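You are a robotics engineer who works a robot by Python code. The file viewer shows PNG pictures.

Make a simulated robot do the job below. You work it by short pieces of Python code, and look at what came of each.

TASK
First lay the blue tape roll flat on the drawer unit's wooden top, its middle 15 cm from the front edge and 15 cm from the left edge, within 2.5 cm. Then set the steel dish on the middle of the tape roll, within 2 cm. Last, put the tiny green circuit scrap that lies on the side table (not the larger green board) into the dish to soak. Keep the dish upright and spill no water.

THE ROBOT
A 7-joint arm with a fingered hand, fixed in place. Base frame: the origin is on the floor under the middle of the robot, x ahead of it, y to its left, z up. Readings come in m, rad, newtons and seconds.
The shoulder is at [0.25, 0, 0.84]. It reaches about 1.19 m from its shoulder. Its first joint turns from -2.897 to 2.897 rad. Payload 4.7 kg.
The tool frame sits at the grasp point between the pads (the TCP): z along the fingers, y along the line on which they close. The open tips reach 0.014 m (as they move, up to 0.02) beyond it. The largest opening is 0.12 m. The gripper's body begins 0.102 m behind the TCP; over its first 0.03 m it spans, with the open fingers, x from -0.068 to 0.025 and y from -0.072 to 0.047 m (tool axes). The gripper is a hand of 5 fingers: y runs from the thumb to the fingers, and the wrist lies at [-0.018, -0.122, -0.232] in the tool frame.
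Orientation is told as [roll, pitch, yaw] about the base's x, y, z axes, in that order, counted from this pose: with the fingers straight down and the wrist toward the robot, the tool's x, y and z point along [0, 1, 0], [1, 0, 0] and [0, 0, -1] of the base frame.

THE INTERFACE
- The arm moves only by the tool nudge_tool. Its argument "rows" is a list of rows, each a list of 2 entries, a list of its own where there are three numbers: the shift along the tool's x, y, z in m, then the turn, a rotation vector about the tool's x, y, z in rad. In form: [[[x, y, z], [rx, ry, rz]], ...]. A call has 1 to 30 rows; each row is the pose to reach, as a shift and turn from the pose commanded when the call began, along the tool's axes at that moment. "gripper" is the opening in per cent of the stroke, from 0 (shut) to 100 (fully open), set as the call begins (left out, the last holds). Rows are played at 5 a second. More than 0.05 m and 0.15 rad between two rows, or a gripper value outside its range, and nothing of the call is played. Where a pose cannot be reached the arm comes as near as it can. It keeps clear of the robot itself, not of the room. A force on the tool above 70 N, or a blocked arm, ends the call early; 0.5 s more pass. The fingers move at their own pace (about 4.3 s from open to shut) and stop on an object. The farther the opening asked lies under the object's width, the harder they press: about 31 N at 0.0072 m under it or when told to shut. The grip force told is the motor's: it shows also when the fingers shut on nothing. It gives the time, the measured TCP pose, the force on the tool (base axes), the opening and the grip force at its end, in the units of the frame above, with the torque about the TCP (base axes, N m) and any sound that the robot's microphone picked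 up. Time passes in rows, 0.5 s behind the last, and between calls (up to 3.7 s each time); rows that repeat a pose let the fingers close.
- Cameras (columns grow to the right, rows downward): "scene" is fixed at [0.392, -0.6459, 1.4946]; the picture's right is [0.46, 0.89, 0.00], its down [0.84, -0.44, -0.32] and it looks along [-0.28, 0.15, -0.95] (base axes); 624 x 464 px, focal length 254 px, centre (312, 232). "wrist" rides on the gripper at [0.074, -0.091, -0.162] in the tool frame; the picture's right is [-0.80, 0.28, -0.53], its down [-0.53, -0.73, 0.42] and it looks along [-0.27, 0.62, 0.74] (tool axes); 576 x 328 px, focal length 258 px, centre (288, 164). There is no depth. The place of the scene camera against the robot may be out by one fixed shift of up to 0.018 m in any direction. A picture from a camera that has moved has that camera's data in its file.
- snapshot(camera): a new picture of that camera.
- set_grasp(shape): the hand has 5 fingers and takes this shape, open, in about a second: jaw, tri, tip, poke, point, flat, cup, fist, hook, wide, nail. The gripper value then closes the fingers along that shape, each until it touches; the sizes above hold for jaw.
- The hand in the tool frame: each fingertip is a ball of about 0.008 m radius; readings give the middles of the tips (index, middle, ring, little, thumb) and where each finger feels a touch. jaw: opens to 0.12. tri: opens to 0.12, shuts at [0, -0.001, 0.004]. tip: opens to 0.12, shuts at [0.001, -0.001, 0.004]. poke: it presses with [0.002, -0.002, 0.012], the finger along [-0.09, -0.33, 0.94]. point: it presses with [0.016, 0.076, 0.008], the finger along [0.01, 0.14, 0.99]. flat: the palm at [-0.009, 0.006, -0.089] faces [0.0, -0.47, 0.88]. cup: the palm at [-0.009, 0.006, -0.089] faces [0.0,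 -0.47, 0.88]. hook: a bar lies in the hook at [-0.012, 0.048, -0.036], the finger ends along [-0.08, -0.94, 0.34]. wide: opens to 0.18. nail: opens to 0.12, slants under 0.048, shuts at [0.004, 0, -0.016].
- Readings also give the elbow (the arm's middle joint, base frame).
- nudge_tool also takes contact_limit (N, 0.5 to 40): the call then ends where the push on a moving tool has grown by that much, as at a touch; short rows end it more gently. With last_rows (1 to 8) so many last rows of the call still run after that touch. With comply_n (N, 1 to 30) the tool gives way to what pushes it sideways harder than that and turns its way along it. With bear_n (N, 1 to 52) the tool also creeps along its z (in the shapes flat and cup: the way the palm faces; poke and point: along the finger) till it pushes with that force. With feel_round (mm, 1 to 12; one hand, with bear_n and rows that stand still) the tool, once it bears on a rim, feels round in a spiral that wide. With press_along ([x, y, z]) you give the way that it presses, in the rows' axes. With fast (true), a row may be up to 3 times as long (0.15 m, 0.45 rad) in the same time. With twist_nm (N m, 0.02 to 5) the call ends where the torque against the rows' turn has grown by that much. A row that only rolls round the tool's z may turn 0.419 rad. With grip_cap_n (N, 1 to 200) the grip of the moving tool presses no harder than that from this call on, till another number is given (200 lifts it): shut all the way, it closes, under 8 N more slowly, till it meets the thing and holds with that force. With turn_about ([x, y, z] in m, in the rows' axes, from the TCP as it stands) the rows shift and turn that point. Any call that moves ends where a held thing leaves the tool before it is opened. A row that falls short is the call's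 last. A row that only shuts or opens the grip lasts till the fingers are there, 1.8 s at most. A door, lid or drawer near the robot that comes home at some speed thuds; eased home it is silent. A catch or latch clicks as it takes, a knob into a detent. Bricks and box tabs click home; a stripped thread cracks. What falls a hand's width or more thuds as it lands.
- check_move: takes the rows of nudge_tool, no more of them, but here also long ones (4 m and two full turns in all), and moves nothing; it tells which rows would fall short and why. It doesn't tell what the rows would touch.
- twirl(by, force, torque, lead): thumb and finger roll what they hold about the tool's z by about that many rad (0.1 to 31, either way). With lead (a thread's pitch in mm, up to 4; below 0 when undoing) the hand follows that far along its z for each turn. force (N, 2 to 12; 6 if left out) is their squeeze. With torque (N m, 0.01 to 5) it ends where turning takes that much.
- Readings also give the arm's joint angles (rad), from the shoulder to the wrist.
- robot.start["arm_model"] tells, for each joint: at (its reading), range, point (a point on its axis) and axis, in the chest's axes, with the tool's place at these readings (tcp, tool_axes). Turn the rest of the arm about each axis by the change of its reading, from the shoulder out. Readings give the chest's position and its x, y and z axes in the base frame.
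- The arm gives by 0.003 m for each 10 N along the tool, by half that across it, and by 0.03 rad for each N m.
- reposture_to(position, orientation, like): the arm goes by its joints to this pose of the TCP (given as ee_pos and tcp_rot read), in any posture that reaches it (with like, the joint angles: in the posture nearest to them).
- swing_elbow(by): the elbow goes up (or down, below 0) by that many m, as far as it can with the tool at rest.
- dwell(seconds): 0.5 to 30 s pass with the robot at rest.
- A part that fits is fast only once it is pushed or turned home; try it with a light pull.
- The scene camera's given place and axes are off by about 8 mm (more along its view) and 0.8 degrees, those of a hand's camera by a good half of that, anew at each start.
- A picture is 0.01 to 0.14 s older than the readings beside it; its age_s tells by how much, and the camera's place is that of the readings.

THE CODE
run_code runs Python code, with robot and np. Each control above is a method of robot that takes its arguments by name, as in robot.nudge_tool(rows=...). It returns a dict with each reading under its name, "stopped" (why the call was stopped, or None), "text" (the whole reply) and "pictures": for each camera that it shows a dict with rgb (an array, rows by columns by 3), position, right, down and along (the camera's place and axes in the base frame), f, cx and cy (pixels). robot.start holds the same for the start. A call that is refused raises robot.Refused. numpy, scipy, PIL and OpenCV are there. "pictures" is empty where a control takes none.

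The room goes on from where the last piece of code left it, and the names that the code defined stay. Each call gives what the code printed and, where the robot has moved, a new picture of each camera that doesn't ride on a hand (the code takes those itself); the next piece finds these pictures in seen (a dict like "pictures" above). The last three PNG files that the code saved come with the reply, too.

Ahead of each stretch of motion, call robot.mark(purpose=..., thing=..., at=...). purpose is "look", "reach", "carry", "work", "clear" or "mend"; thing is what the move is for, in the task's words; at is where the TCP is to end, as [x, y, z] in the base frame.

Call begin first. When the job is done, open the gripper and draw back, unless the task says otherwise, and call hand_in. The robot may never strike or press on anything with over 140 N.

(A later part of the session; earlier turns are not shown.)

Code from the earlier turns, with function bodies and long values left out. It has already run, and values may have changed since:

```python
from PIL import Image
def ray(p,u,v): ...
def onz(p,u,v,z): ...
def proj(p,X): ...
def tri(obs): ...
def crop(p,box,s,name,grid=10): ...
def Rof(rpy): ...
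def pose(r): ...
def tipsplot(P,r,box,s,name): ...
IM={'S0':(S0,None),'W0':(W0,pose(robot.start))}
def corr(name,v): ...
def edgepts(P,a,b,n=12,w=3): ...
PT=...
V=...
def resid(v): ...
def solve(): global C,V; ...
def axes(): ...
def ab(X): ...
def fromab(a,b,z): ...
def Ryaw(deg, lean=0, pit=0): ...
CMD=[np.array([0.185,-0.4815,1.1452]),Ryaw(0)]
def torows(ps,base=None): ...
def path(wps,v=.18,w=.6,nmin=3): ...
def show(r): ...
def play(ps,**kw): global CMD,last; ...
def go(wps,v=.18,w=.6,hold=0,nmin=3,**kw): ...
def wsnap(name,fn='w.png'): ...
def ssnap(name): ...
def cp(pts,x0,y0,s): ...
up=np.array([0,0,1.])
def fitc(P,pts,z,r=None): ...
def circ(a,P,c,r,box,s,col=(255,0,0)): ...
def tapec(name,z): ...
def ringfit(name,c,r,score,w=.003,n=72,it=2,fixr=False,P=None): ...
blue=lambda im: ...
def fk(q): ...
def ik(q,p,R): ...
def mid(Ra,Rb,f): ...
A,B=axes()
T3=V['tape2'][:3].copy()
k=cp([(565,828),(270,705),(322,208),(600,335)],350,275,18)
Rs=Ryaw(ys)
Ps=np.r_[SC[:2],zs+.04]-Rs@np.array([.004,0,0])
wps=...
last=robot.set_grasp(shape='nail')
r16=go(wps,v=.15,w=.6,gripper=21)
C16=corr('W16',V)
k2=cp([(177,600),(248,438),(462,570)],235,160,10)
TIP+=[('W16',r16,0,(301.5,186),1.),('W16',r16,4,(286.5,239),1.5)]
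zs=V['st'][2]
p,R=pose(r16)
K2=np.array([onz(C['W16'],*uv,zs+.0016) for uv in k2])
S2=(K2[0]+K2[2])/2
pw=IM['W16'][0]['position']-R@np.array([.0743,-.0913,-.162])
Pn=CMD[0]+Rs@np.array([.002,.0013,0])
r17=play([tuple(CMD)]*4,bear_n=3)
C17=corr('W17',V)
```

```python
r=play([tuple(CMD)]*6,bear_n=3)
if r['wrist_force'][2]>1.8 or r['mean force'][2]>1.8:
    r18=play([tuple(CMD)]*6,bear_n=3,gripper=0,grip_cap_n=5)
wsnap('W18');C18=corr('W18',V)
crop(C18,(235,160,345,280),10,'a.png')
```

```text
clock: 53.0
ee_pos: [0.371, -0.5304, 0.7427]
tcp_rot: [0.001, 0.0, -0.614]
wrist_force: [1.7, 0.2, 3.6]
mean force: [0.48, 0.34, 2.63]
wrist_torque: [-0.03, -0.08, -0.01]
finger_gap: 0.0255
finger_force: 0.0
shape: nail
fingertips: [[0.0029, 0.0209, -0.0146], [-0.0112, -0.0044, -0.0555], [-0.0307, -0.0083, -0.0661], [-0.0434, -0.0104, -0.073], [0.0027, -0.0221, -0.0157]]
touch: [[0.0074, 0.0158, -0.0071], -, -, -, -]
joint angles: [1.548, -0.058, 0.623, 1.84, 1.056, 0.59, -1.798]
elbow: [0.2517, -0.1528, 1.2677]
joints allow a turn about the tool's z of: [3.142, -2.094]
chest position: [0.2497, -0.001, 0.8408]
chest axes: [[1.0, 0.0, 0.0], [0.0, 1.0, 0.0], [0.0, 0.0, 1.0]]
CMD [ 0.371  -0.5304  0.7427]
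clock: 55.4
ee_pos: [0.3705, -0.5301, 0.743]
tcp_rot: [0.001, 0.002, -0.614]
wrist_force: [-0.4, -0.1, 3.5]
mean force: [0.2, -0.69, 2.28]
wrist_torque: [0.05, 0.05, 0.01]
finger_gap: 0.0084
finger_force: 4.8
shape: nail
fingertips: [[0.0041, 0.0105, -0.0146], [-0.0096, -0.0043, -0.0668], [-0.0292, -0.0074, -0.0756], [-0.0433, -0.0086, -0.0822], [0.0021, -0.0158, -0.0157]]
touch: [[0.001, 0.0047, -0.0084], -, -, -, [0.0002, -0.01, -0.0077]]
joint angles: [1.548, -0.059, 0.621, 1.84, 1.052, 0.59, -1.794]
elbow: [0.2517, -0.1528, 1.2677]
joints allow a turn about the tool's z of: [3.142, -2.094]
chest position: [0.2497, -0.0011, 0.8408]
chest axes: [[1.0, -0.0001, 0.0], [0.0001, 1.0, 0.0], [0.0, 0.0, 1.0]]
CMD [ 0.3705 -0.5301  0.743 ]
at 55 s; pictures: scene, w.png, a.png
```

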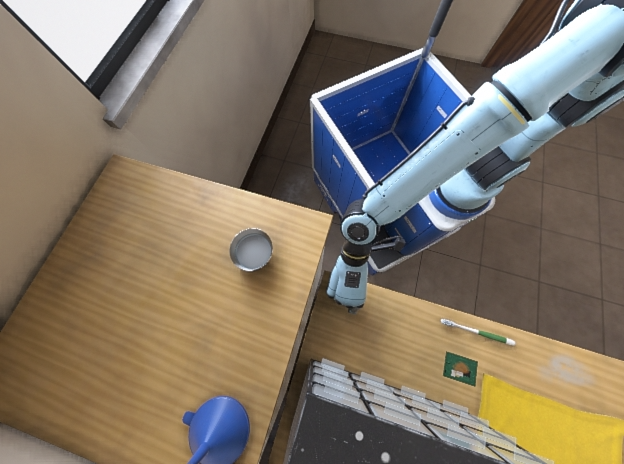

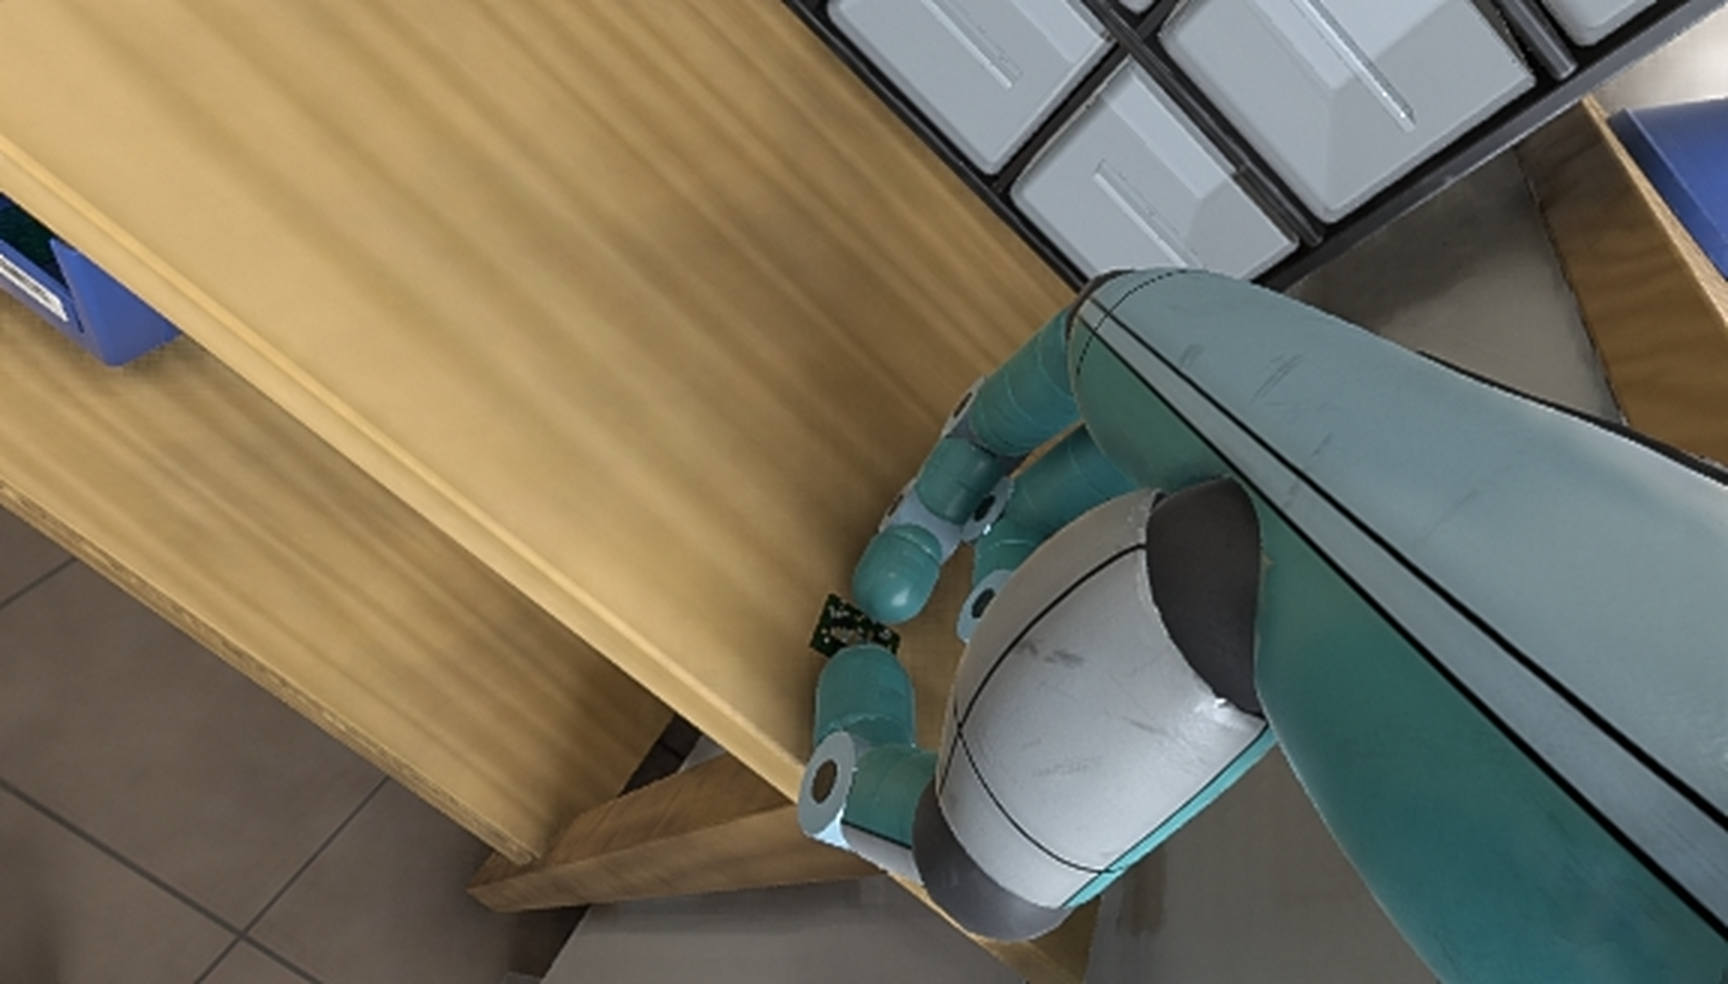

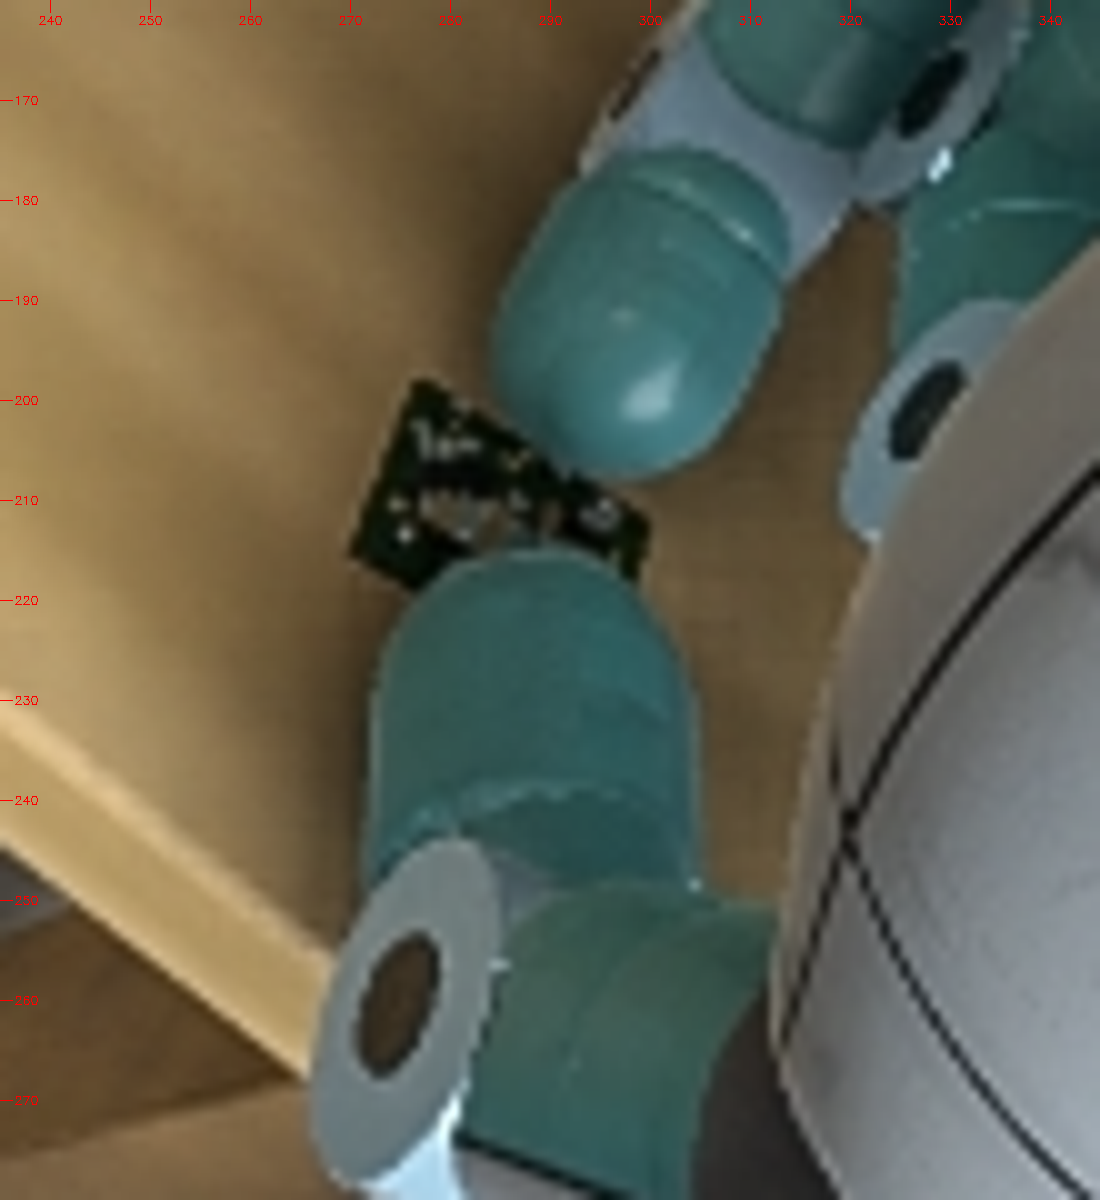

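```python
p0=CMD[0].copy();Rs=CMD[1]
robot.mark(purpose='carry',thing='tiny green circuit scrap',at=[float(T3[0]),float(T3[1]),.92])
r19=play([(p0+up*h,Rs) for h in(.004,.012,.02,.028)])
wsnap('W19');C19=corr('W19',V)
crop(C19,(235,160,345,280),10,'a.png')
```

```text
clock: 56.7
ee_pos: [0.3716, -0.5298, 0.7704]
tcp_rot: [0.001, 0.002, -0.616]
wrist_force: [-0.1, 0.0, 0.8]
wrist_torque: [-0.02, 0.0, 0.0]
finger_gap: 0.0078
finger_force: 4.8
shape: nail
fingertips: [[0.0041, 0.0105, -0.0146], [-0.0096, -0.0043, -0.0668], [-0.0296, -0.0055, -0.0754], [-0.0443, -0.0065, -0.0819], [0.0021, -0.0158, -0.0157]]
touch: [[-0.0009, 0.0043, -0.0078], -, -, -, [-0.0005, -0.0099, -0.0075]]
joint angles: [1.548, -0.073, 0.576, 1.848, 0.991, 0.616, -1.717]
elbow: [0.2527, -0.1363, 1.2764]
joints allow a turn about the tool's z of: [0.698, -2.094]
chest position: [0.2498, -0.0011, 0.8408]
chest axes: [[1.0, 0.0, -0.0001], [0.0, 1.0, 0.0001], [0.0001, -0.0001, 1.0]]
CMD [ 0.3705 -0.5301  0.771 ]
at 57 s; pictures: scene, w.png, a.png
```

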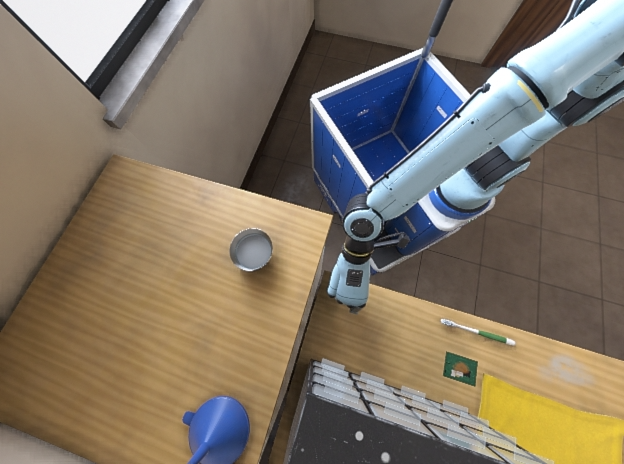

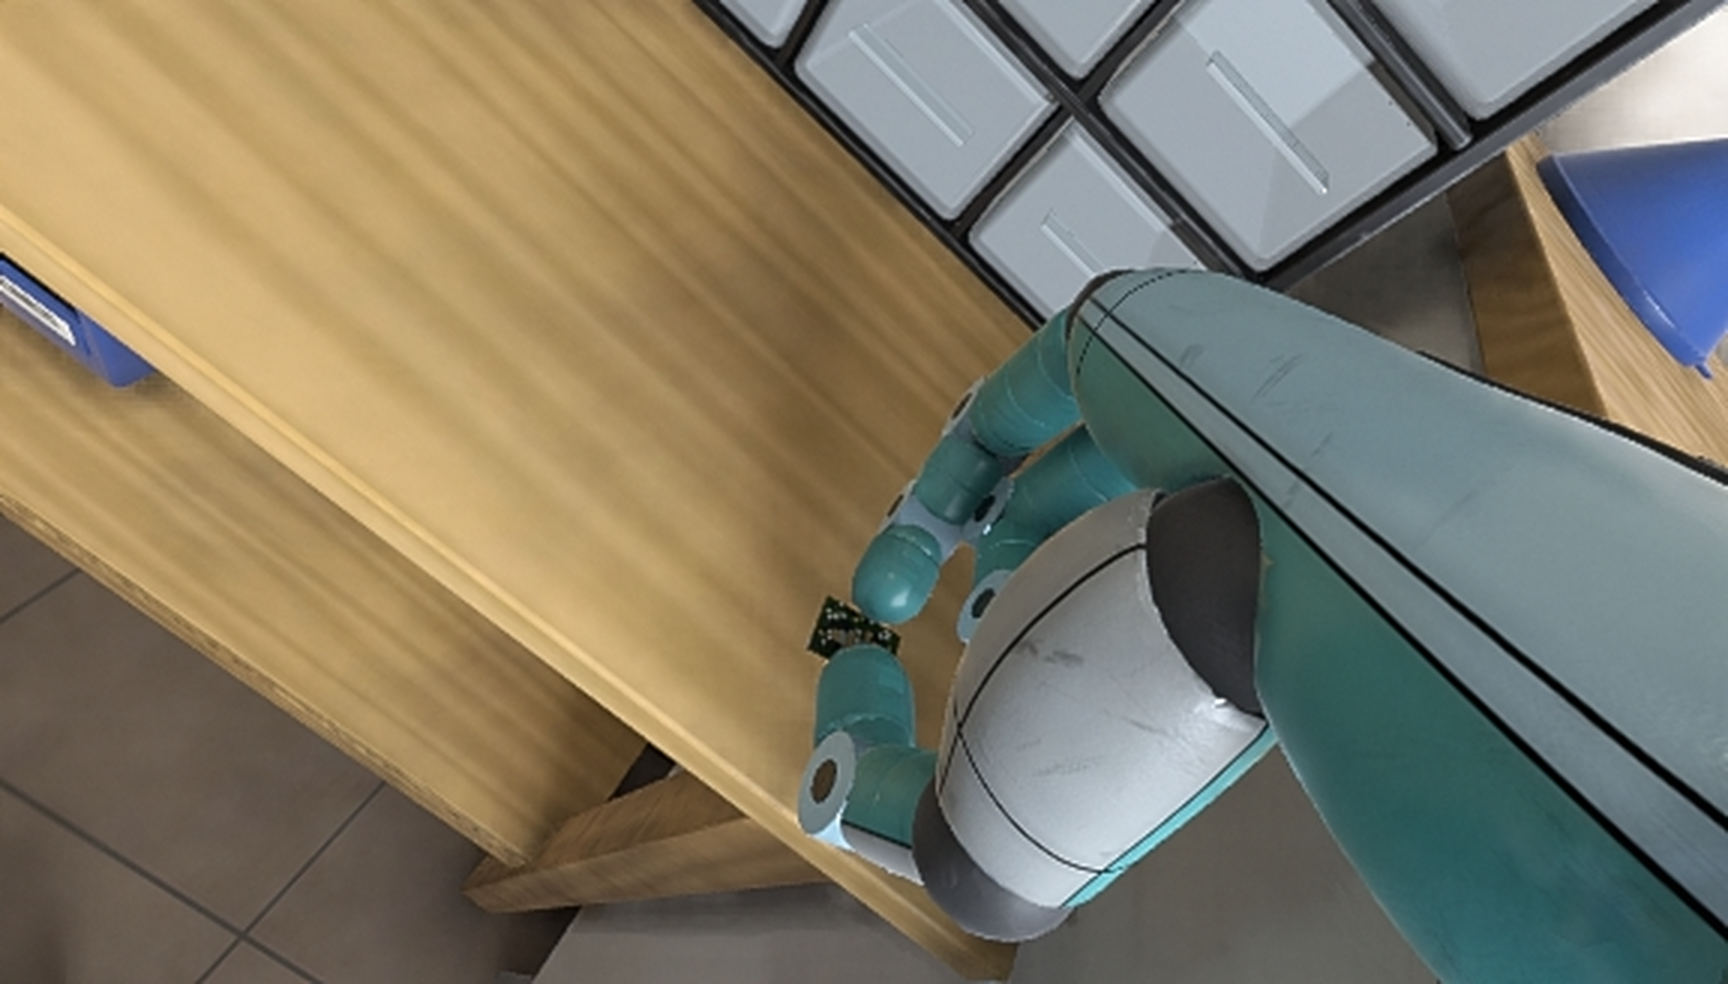

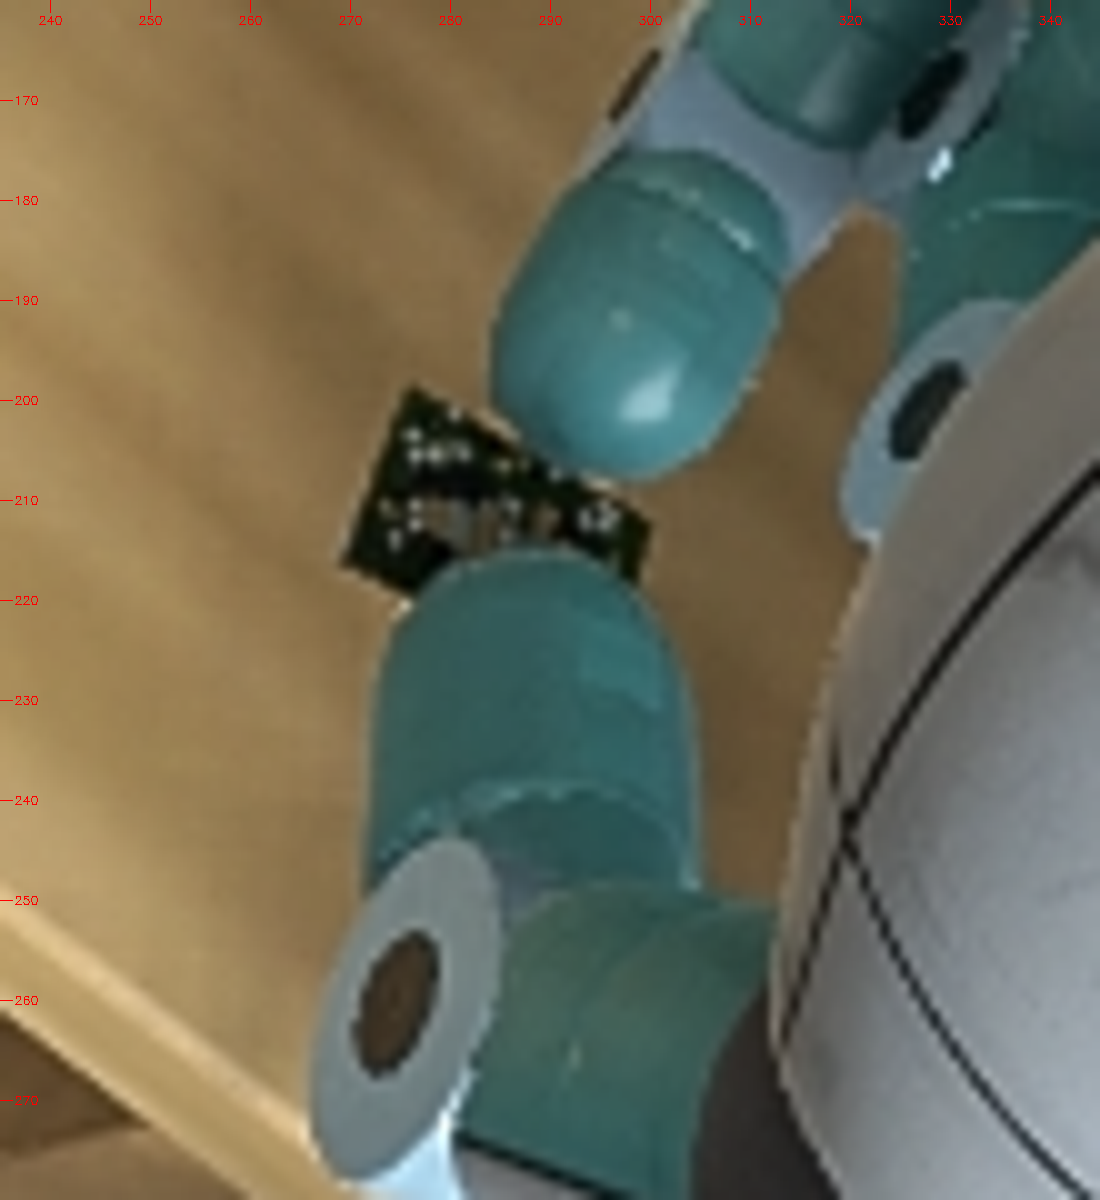

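```python
def ontool(P,r,uv,x):
    p,R=pose(r);o,d=ray(P,*uv);o=R.T@(o-p);d=R.T@d;return o+d*(x-o[0])/d[0]
for x in(.009,.012,.015):
    print(x,'held: thumb IP',ontool(C19,r19,(275,260),x),'index DIP',ontool(C19,r19,(297.5,170),x),'open25: thumb',ontool(C17,r17,(271,271),x),'index',ontool(C17,r17,(303,160),x))
print('mid PIP',ontool(C19,r19,(329,169),-.002),'mid DIP',ontool(C19,r19,(328,201),-.002))
```

```text
0.009 held: thumb IP [ 0.009  -0.0451 -0.0273] index DIP [ 0.009   0.0293 -0.0161] open25: thumb [ 0.009  -0.0498 -0.026 ] index [ 0.009   0.0409 -0.0191]
0.012 held: thumb IP [ 0.012  -0.0474 -0.0338] index DIP [ 0.012   0.0234 -0.023 ] open25: thumb [ 0.012  -0.0518 -0.0325] index [ 0.012   0.0346 -0.0259]
0.015 held: thumb IP [ 0.015  -0.0497 -0.0402] index DIP [ 0.015   0.0176 -0.03  ] open25: thumb [ 0.015  -0.0538 -0.0389] index [ 0.015   0.0283 -0.0327]
mid PIP [-0.002   0.0237 -0.0427] mid DIP [-0.002  -0.0065 -0.0501]
at 57 s; pictures: none, as the robot has not moved
```

```python
Rf=Ryaw(-45);Pf=np.r_[T3[:2],.932]-Rf@np.array([.002,-.003,0]);sa=ab(CMD[0])
robot.mark(purpose='carry',thing='tiny green circuit scrap',at=Pf.tolist())
wps=[(fromab(.152,sa[1],.86),Rs),(fromab(.155,.075,.94),Rs),(fromab(.152,-.02,.978),mid(Rs,Rf,.4)),(Pf+.038*up+.018*B,Rf),(Pf+.018*up,Rf),(Pf,Rf)]
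print(robot.check_move(rows=torows(path(wps,v=.12)))['text'])
r20=go(wps,v=.12)
wsnap('W20');P=ssnap('S20');crop(P,(200,195,310,295),10,'c.png')
```

```text
every row is in reach
fingertips at the last pose, as now bent (base frame): [[0.206, -0.713, 0.947], [0.185, -0.713, 0.999], [0.17, -0.725, 1.008], [0.159, -0.735, 1.014], [0.186, -0.695, 0.948]]
clock: 61.4
ee_pos: [0.194, -0.7089, 0.9318]
tcp_rot: [0.001, 0.002, -0.785]
wrist_force: [0.4, -0.4, -0.2]
wrist_torque: [0.01, 0.01, 0.04]
finger_gap: 0.0076
finger_force: 5.1
shape: nail
fingertips: [[0.0041, 0.0105, -0.0146], [-0.0096, -0.0043, -0.0668], [-0.0296, -0.0055, -0.0754], [-0.0443, -0.0065, -0.0819], [0.0021, -0.0158, -0.0157]]
touch: [[-0.0004, 0.0059, -0.0076], -, -, -, [-0.0011, -0.0101, -0.007]]
joint angles: [1.81, 0.272, 0.281, 1.337, 0.661, 0.991, -1.321]
elbow: [0.1944, -0.2222, 1.261]
joints allow a turn about the tool's z of: [3.316, -1.396]
chest position: [0.2497, -0.0011, 0.8408]
chest axes: [[1.0, 0.0, -0.0001], [0.0, 1.0, 0.0001], [0.0001, -0.0001, 1.0]]
CMD [ 0.1957 -0.7091  0.932 ]
at 61 s; pictures: scene, w.png, c.png
```

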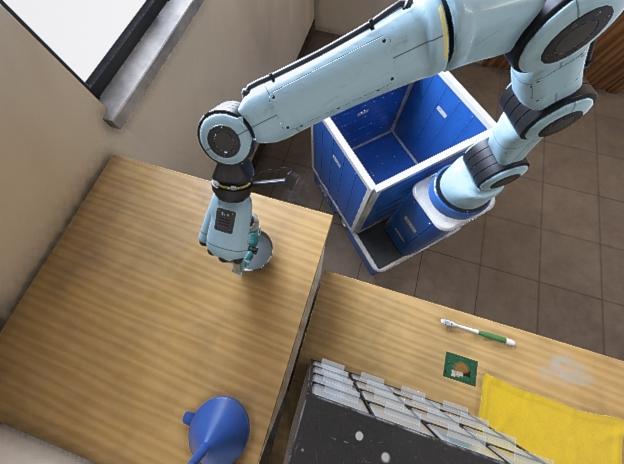

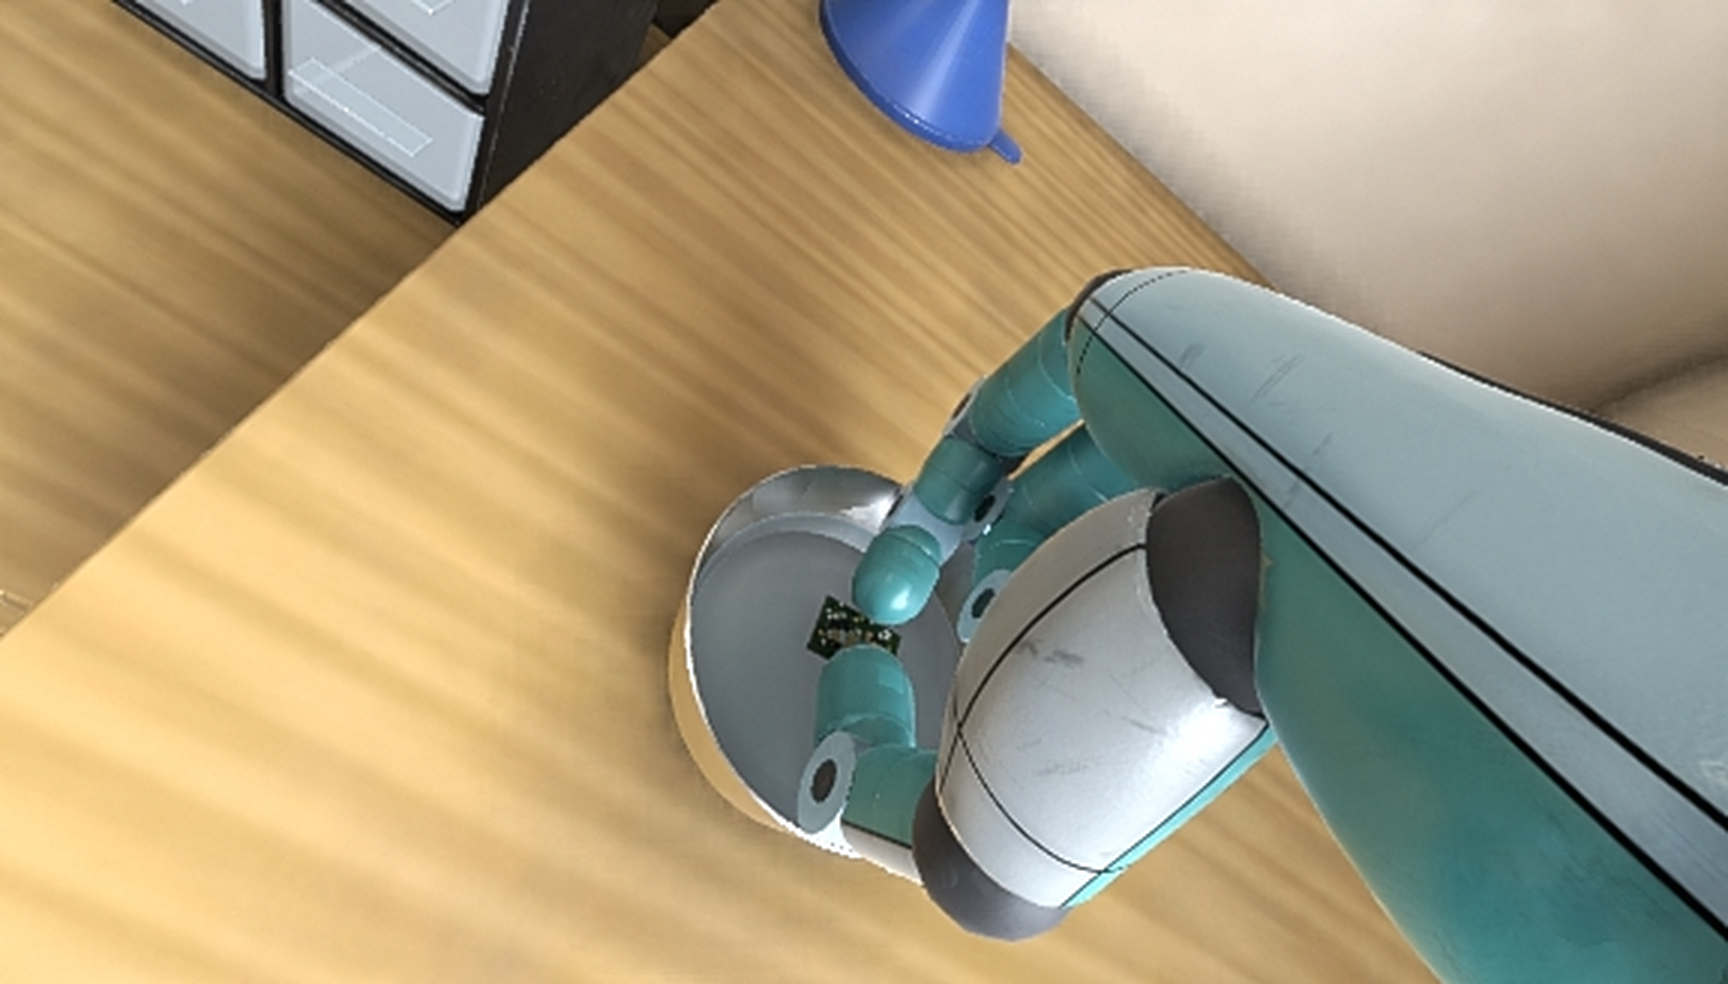

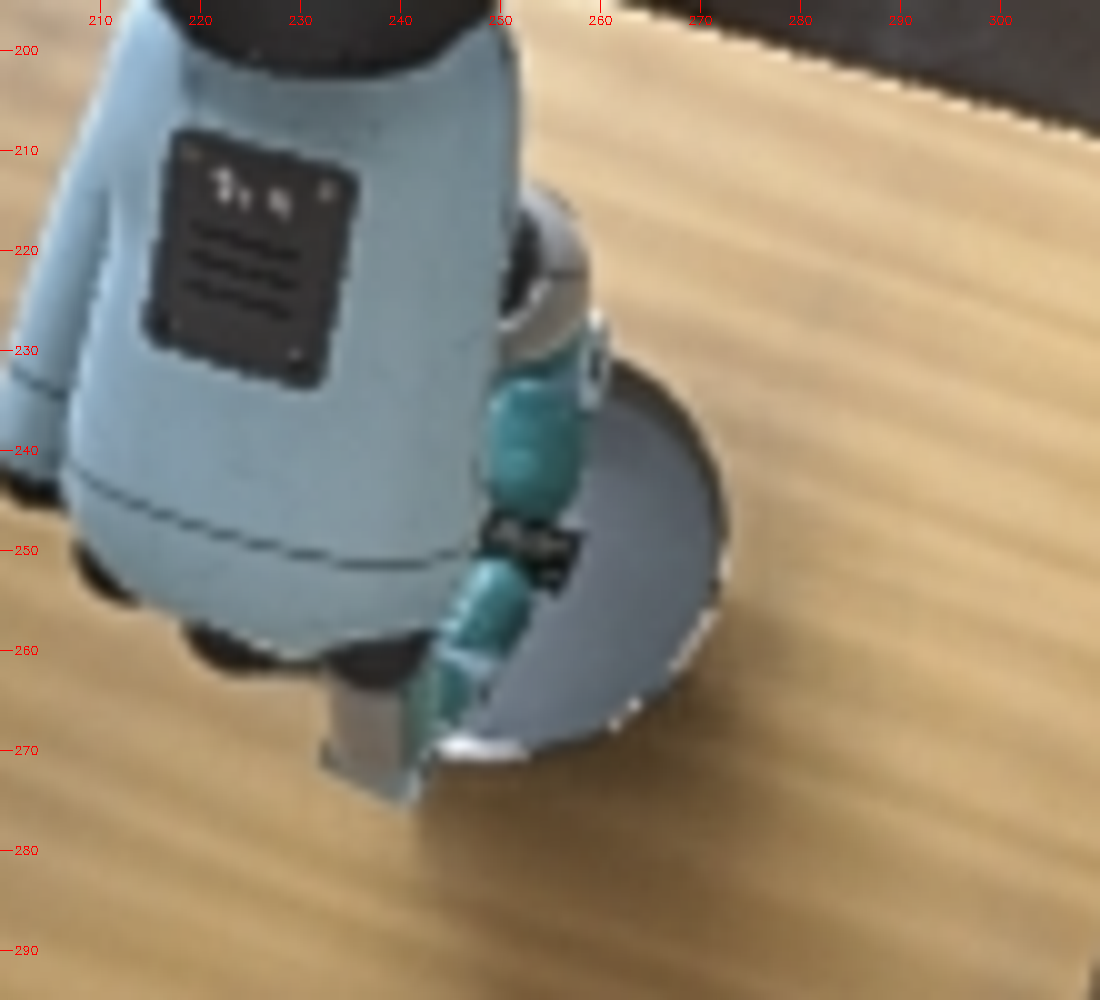

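```python
robot.mark(purpose='clear',thing='tiny green circuit scrap',at=CMD[0].tolist())
r21=play([tuple(CMD)],gripper=17)
wsnap('W21');P=ssnap('S21');crop(P,(200,195,310,295),10,'c.png')
```

```text
clock: 63.1
ee_pos: [0.1939, -0.709, 0.932]
tcp_rot: [0.001, 0.0, -0.785]
wrist_force: [-0.3, -0.1, -0.2]
mean force: [-0.08, 0.21, 0.33]
wrist_torque: [0.0, -0.02, -0.01]
finger_gap: 0.0206
finger_force: 0.0
shape: nail
fingertips: [[0.0028, 0.0187, -0.0148], [-0.0105, -0.0047, -0.0571], [-0.0296, -0.0095, -0.0669], [-0.0428, -0.0108, -0.0743], [0.003, -0.0196, -0.0159]]
joint angles: [1.81, 0.272, 0.281, 1.339, 0.661, 0.991, -1.321]
elbow: [0.1944, -0.2222, 1.261]
joints allow a turn about the tool's z of: [3.316, -1.396]
chest position: [0.2497, -0.0011, 0.8408]
chest axes: [[1.0, 0.0, -0.0001], [0.0, 1.0, 0.0001], [0.0001, -0.0001, 1.0]]
CMD [ 0.1957 -0.7091  0.932 ]
at 64 s; pictures: scene, w.png, c.png
```

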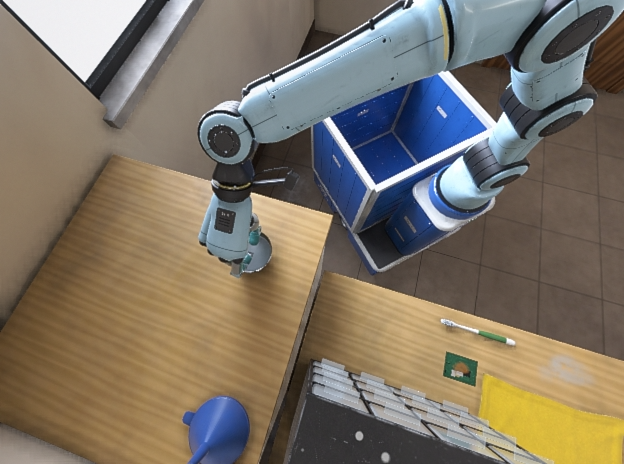

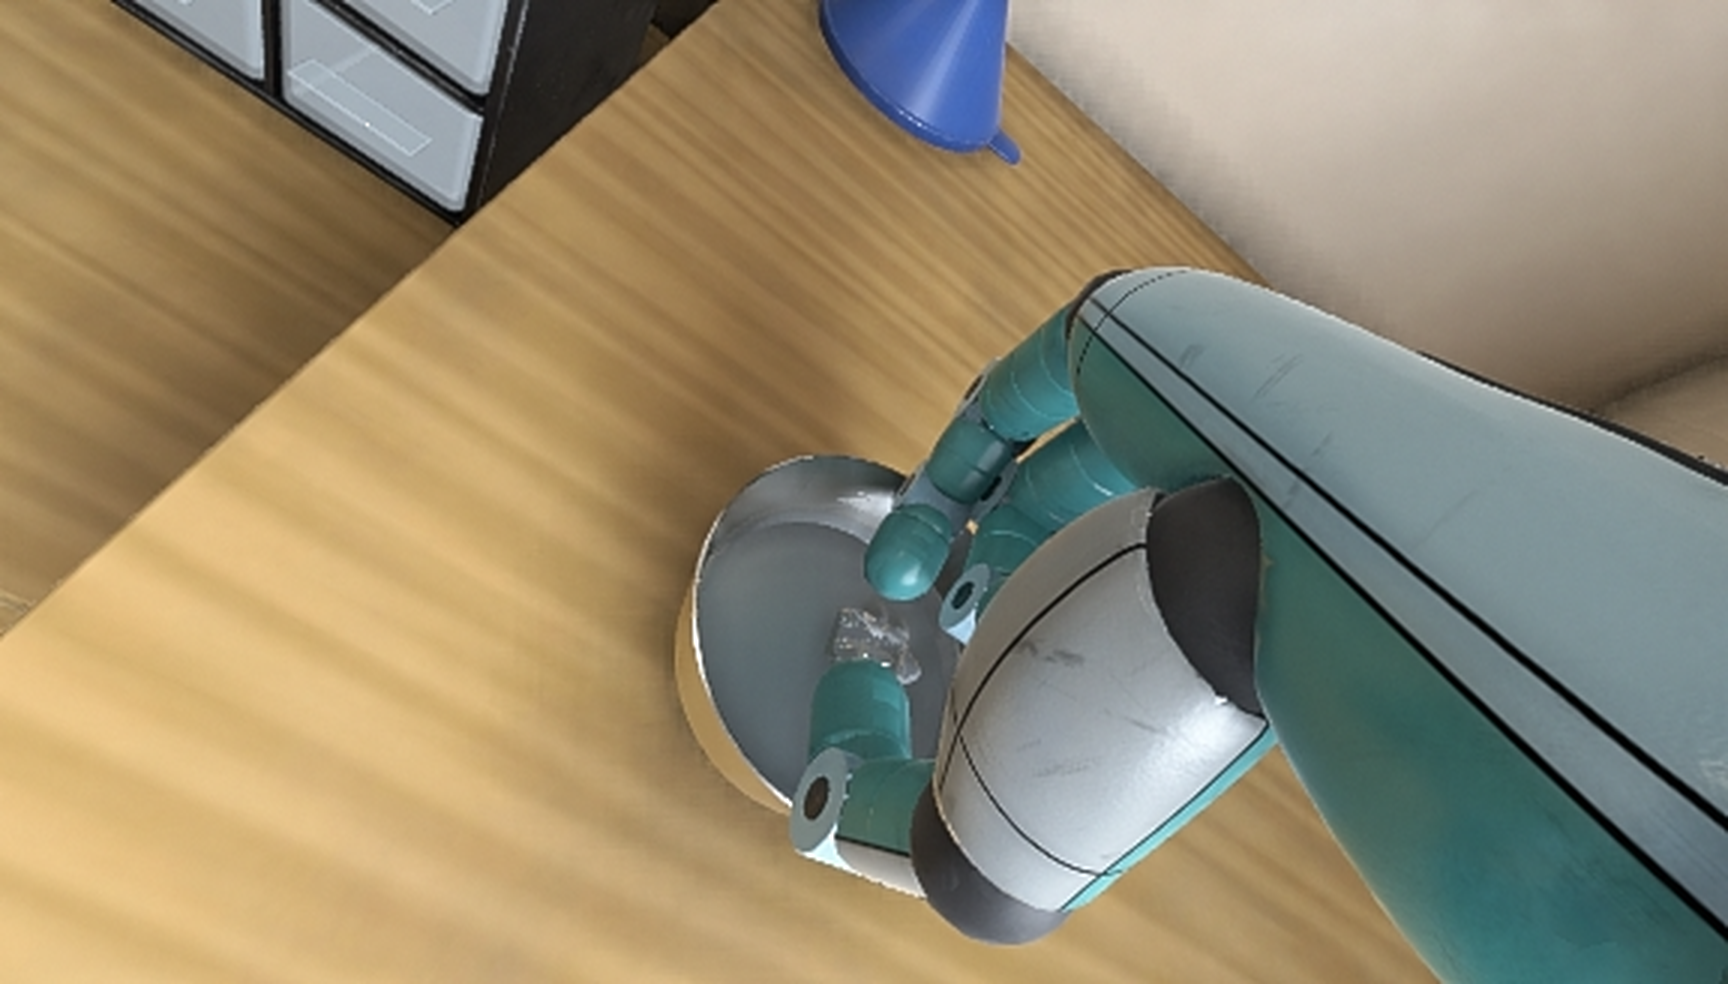

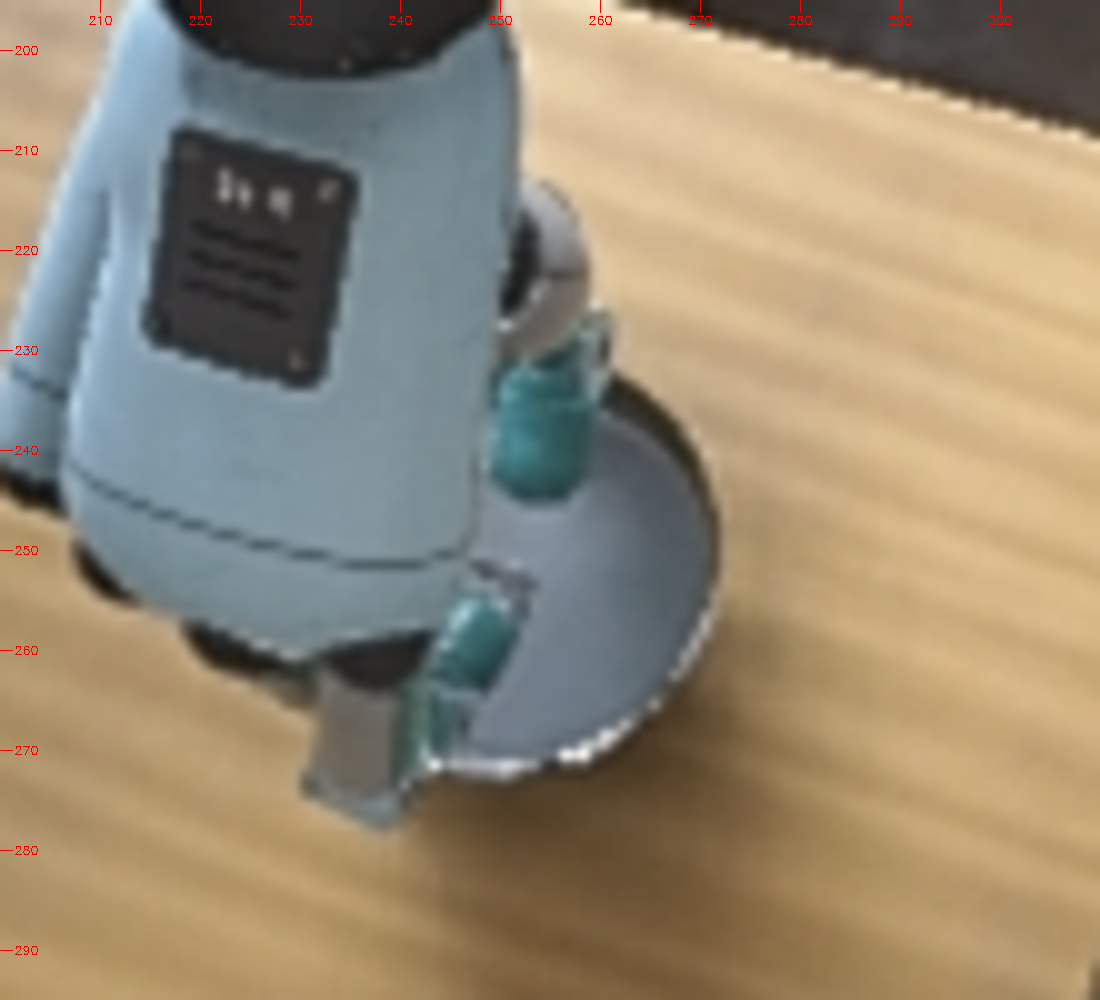

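```python
p0=CMD[0].copy();pe=p0+.15*up-.07*A
robot.mark(purpose='clear',thing='tiny green circuit scrap',at=pe.tolist())
r22=play([(p0+up*h,Rf) for h in(.0015,.0035,.006,.01,.017,.028,.04,.048)])
wsnap('W22');C22=corr('W22',V)
bx=(190,140,350,310);a=crop(C22,bx,7,'a.png');circ(a,C22,np.r_[T3[:2],.9455],.047,bx,7,(0,255,0));Image.fromarray(a).save('a.png')
P=ssnap('S22');crop(P,(200,195,310,295),10,'c.png')
```

```text
clock: 66.1
ee_pos: [0.1938, -0.7087, 0.9802]
tcp_rot: [-0.001, 0.002, -0.785]
wrist_force: [0.2, -0.3, -0.1]
wrist_torque: [0.0, 0.0, -0.04]
finger_gap: 0.0208
finger_force: 0.0
shape: nail
fingertips: [[0.0026, 0.0188, -0.0135], [-0.0102, -0.0046, -0.0566], [-0.0302, -0.0092, -0.0658], [-0.044, -0.0098, -0.0743], [0.003, -0.0196, -0.0159]]
joint angles: [1.81, 0.274, 0.236, 1.285, 0.627, 1.066, -1.253]
elbow: [0.1987, -0.2165, 1.2671]
joints allow a turn about the tool's z of: [3.142, -1.222]
chest position: [0.2498, -0.0011, 0.8408]
chest axes: [[1.0, 0.0, -0.0001], [0.0, 1.0, 0.0002], [0.0001, -0.0002, 1.0]]
CMD [ 0.1957 -0.7091  0.98  ]
at 67 s; pictures: scene, w.png, a.png, c.png
```

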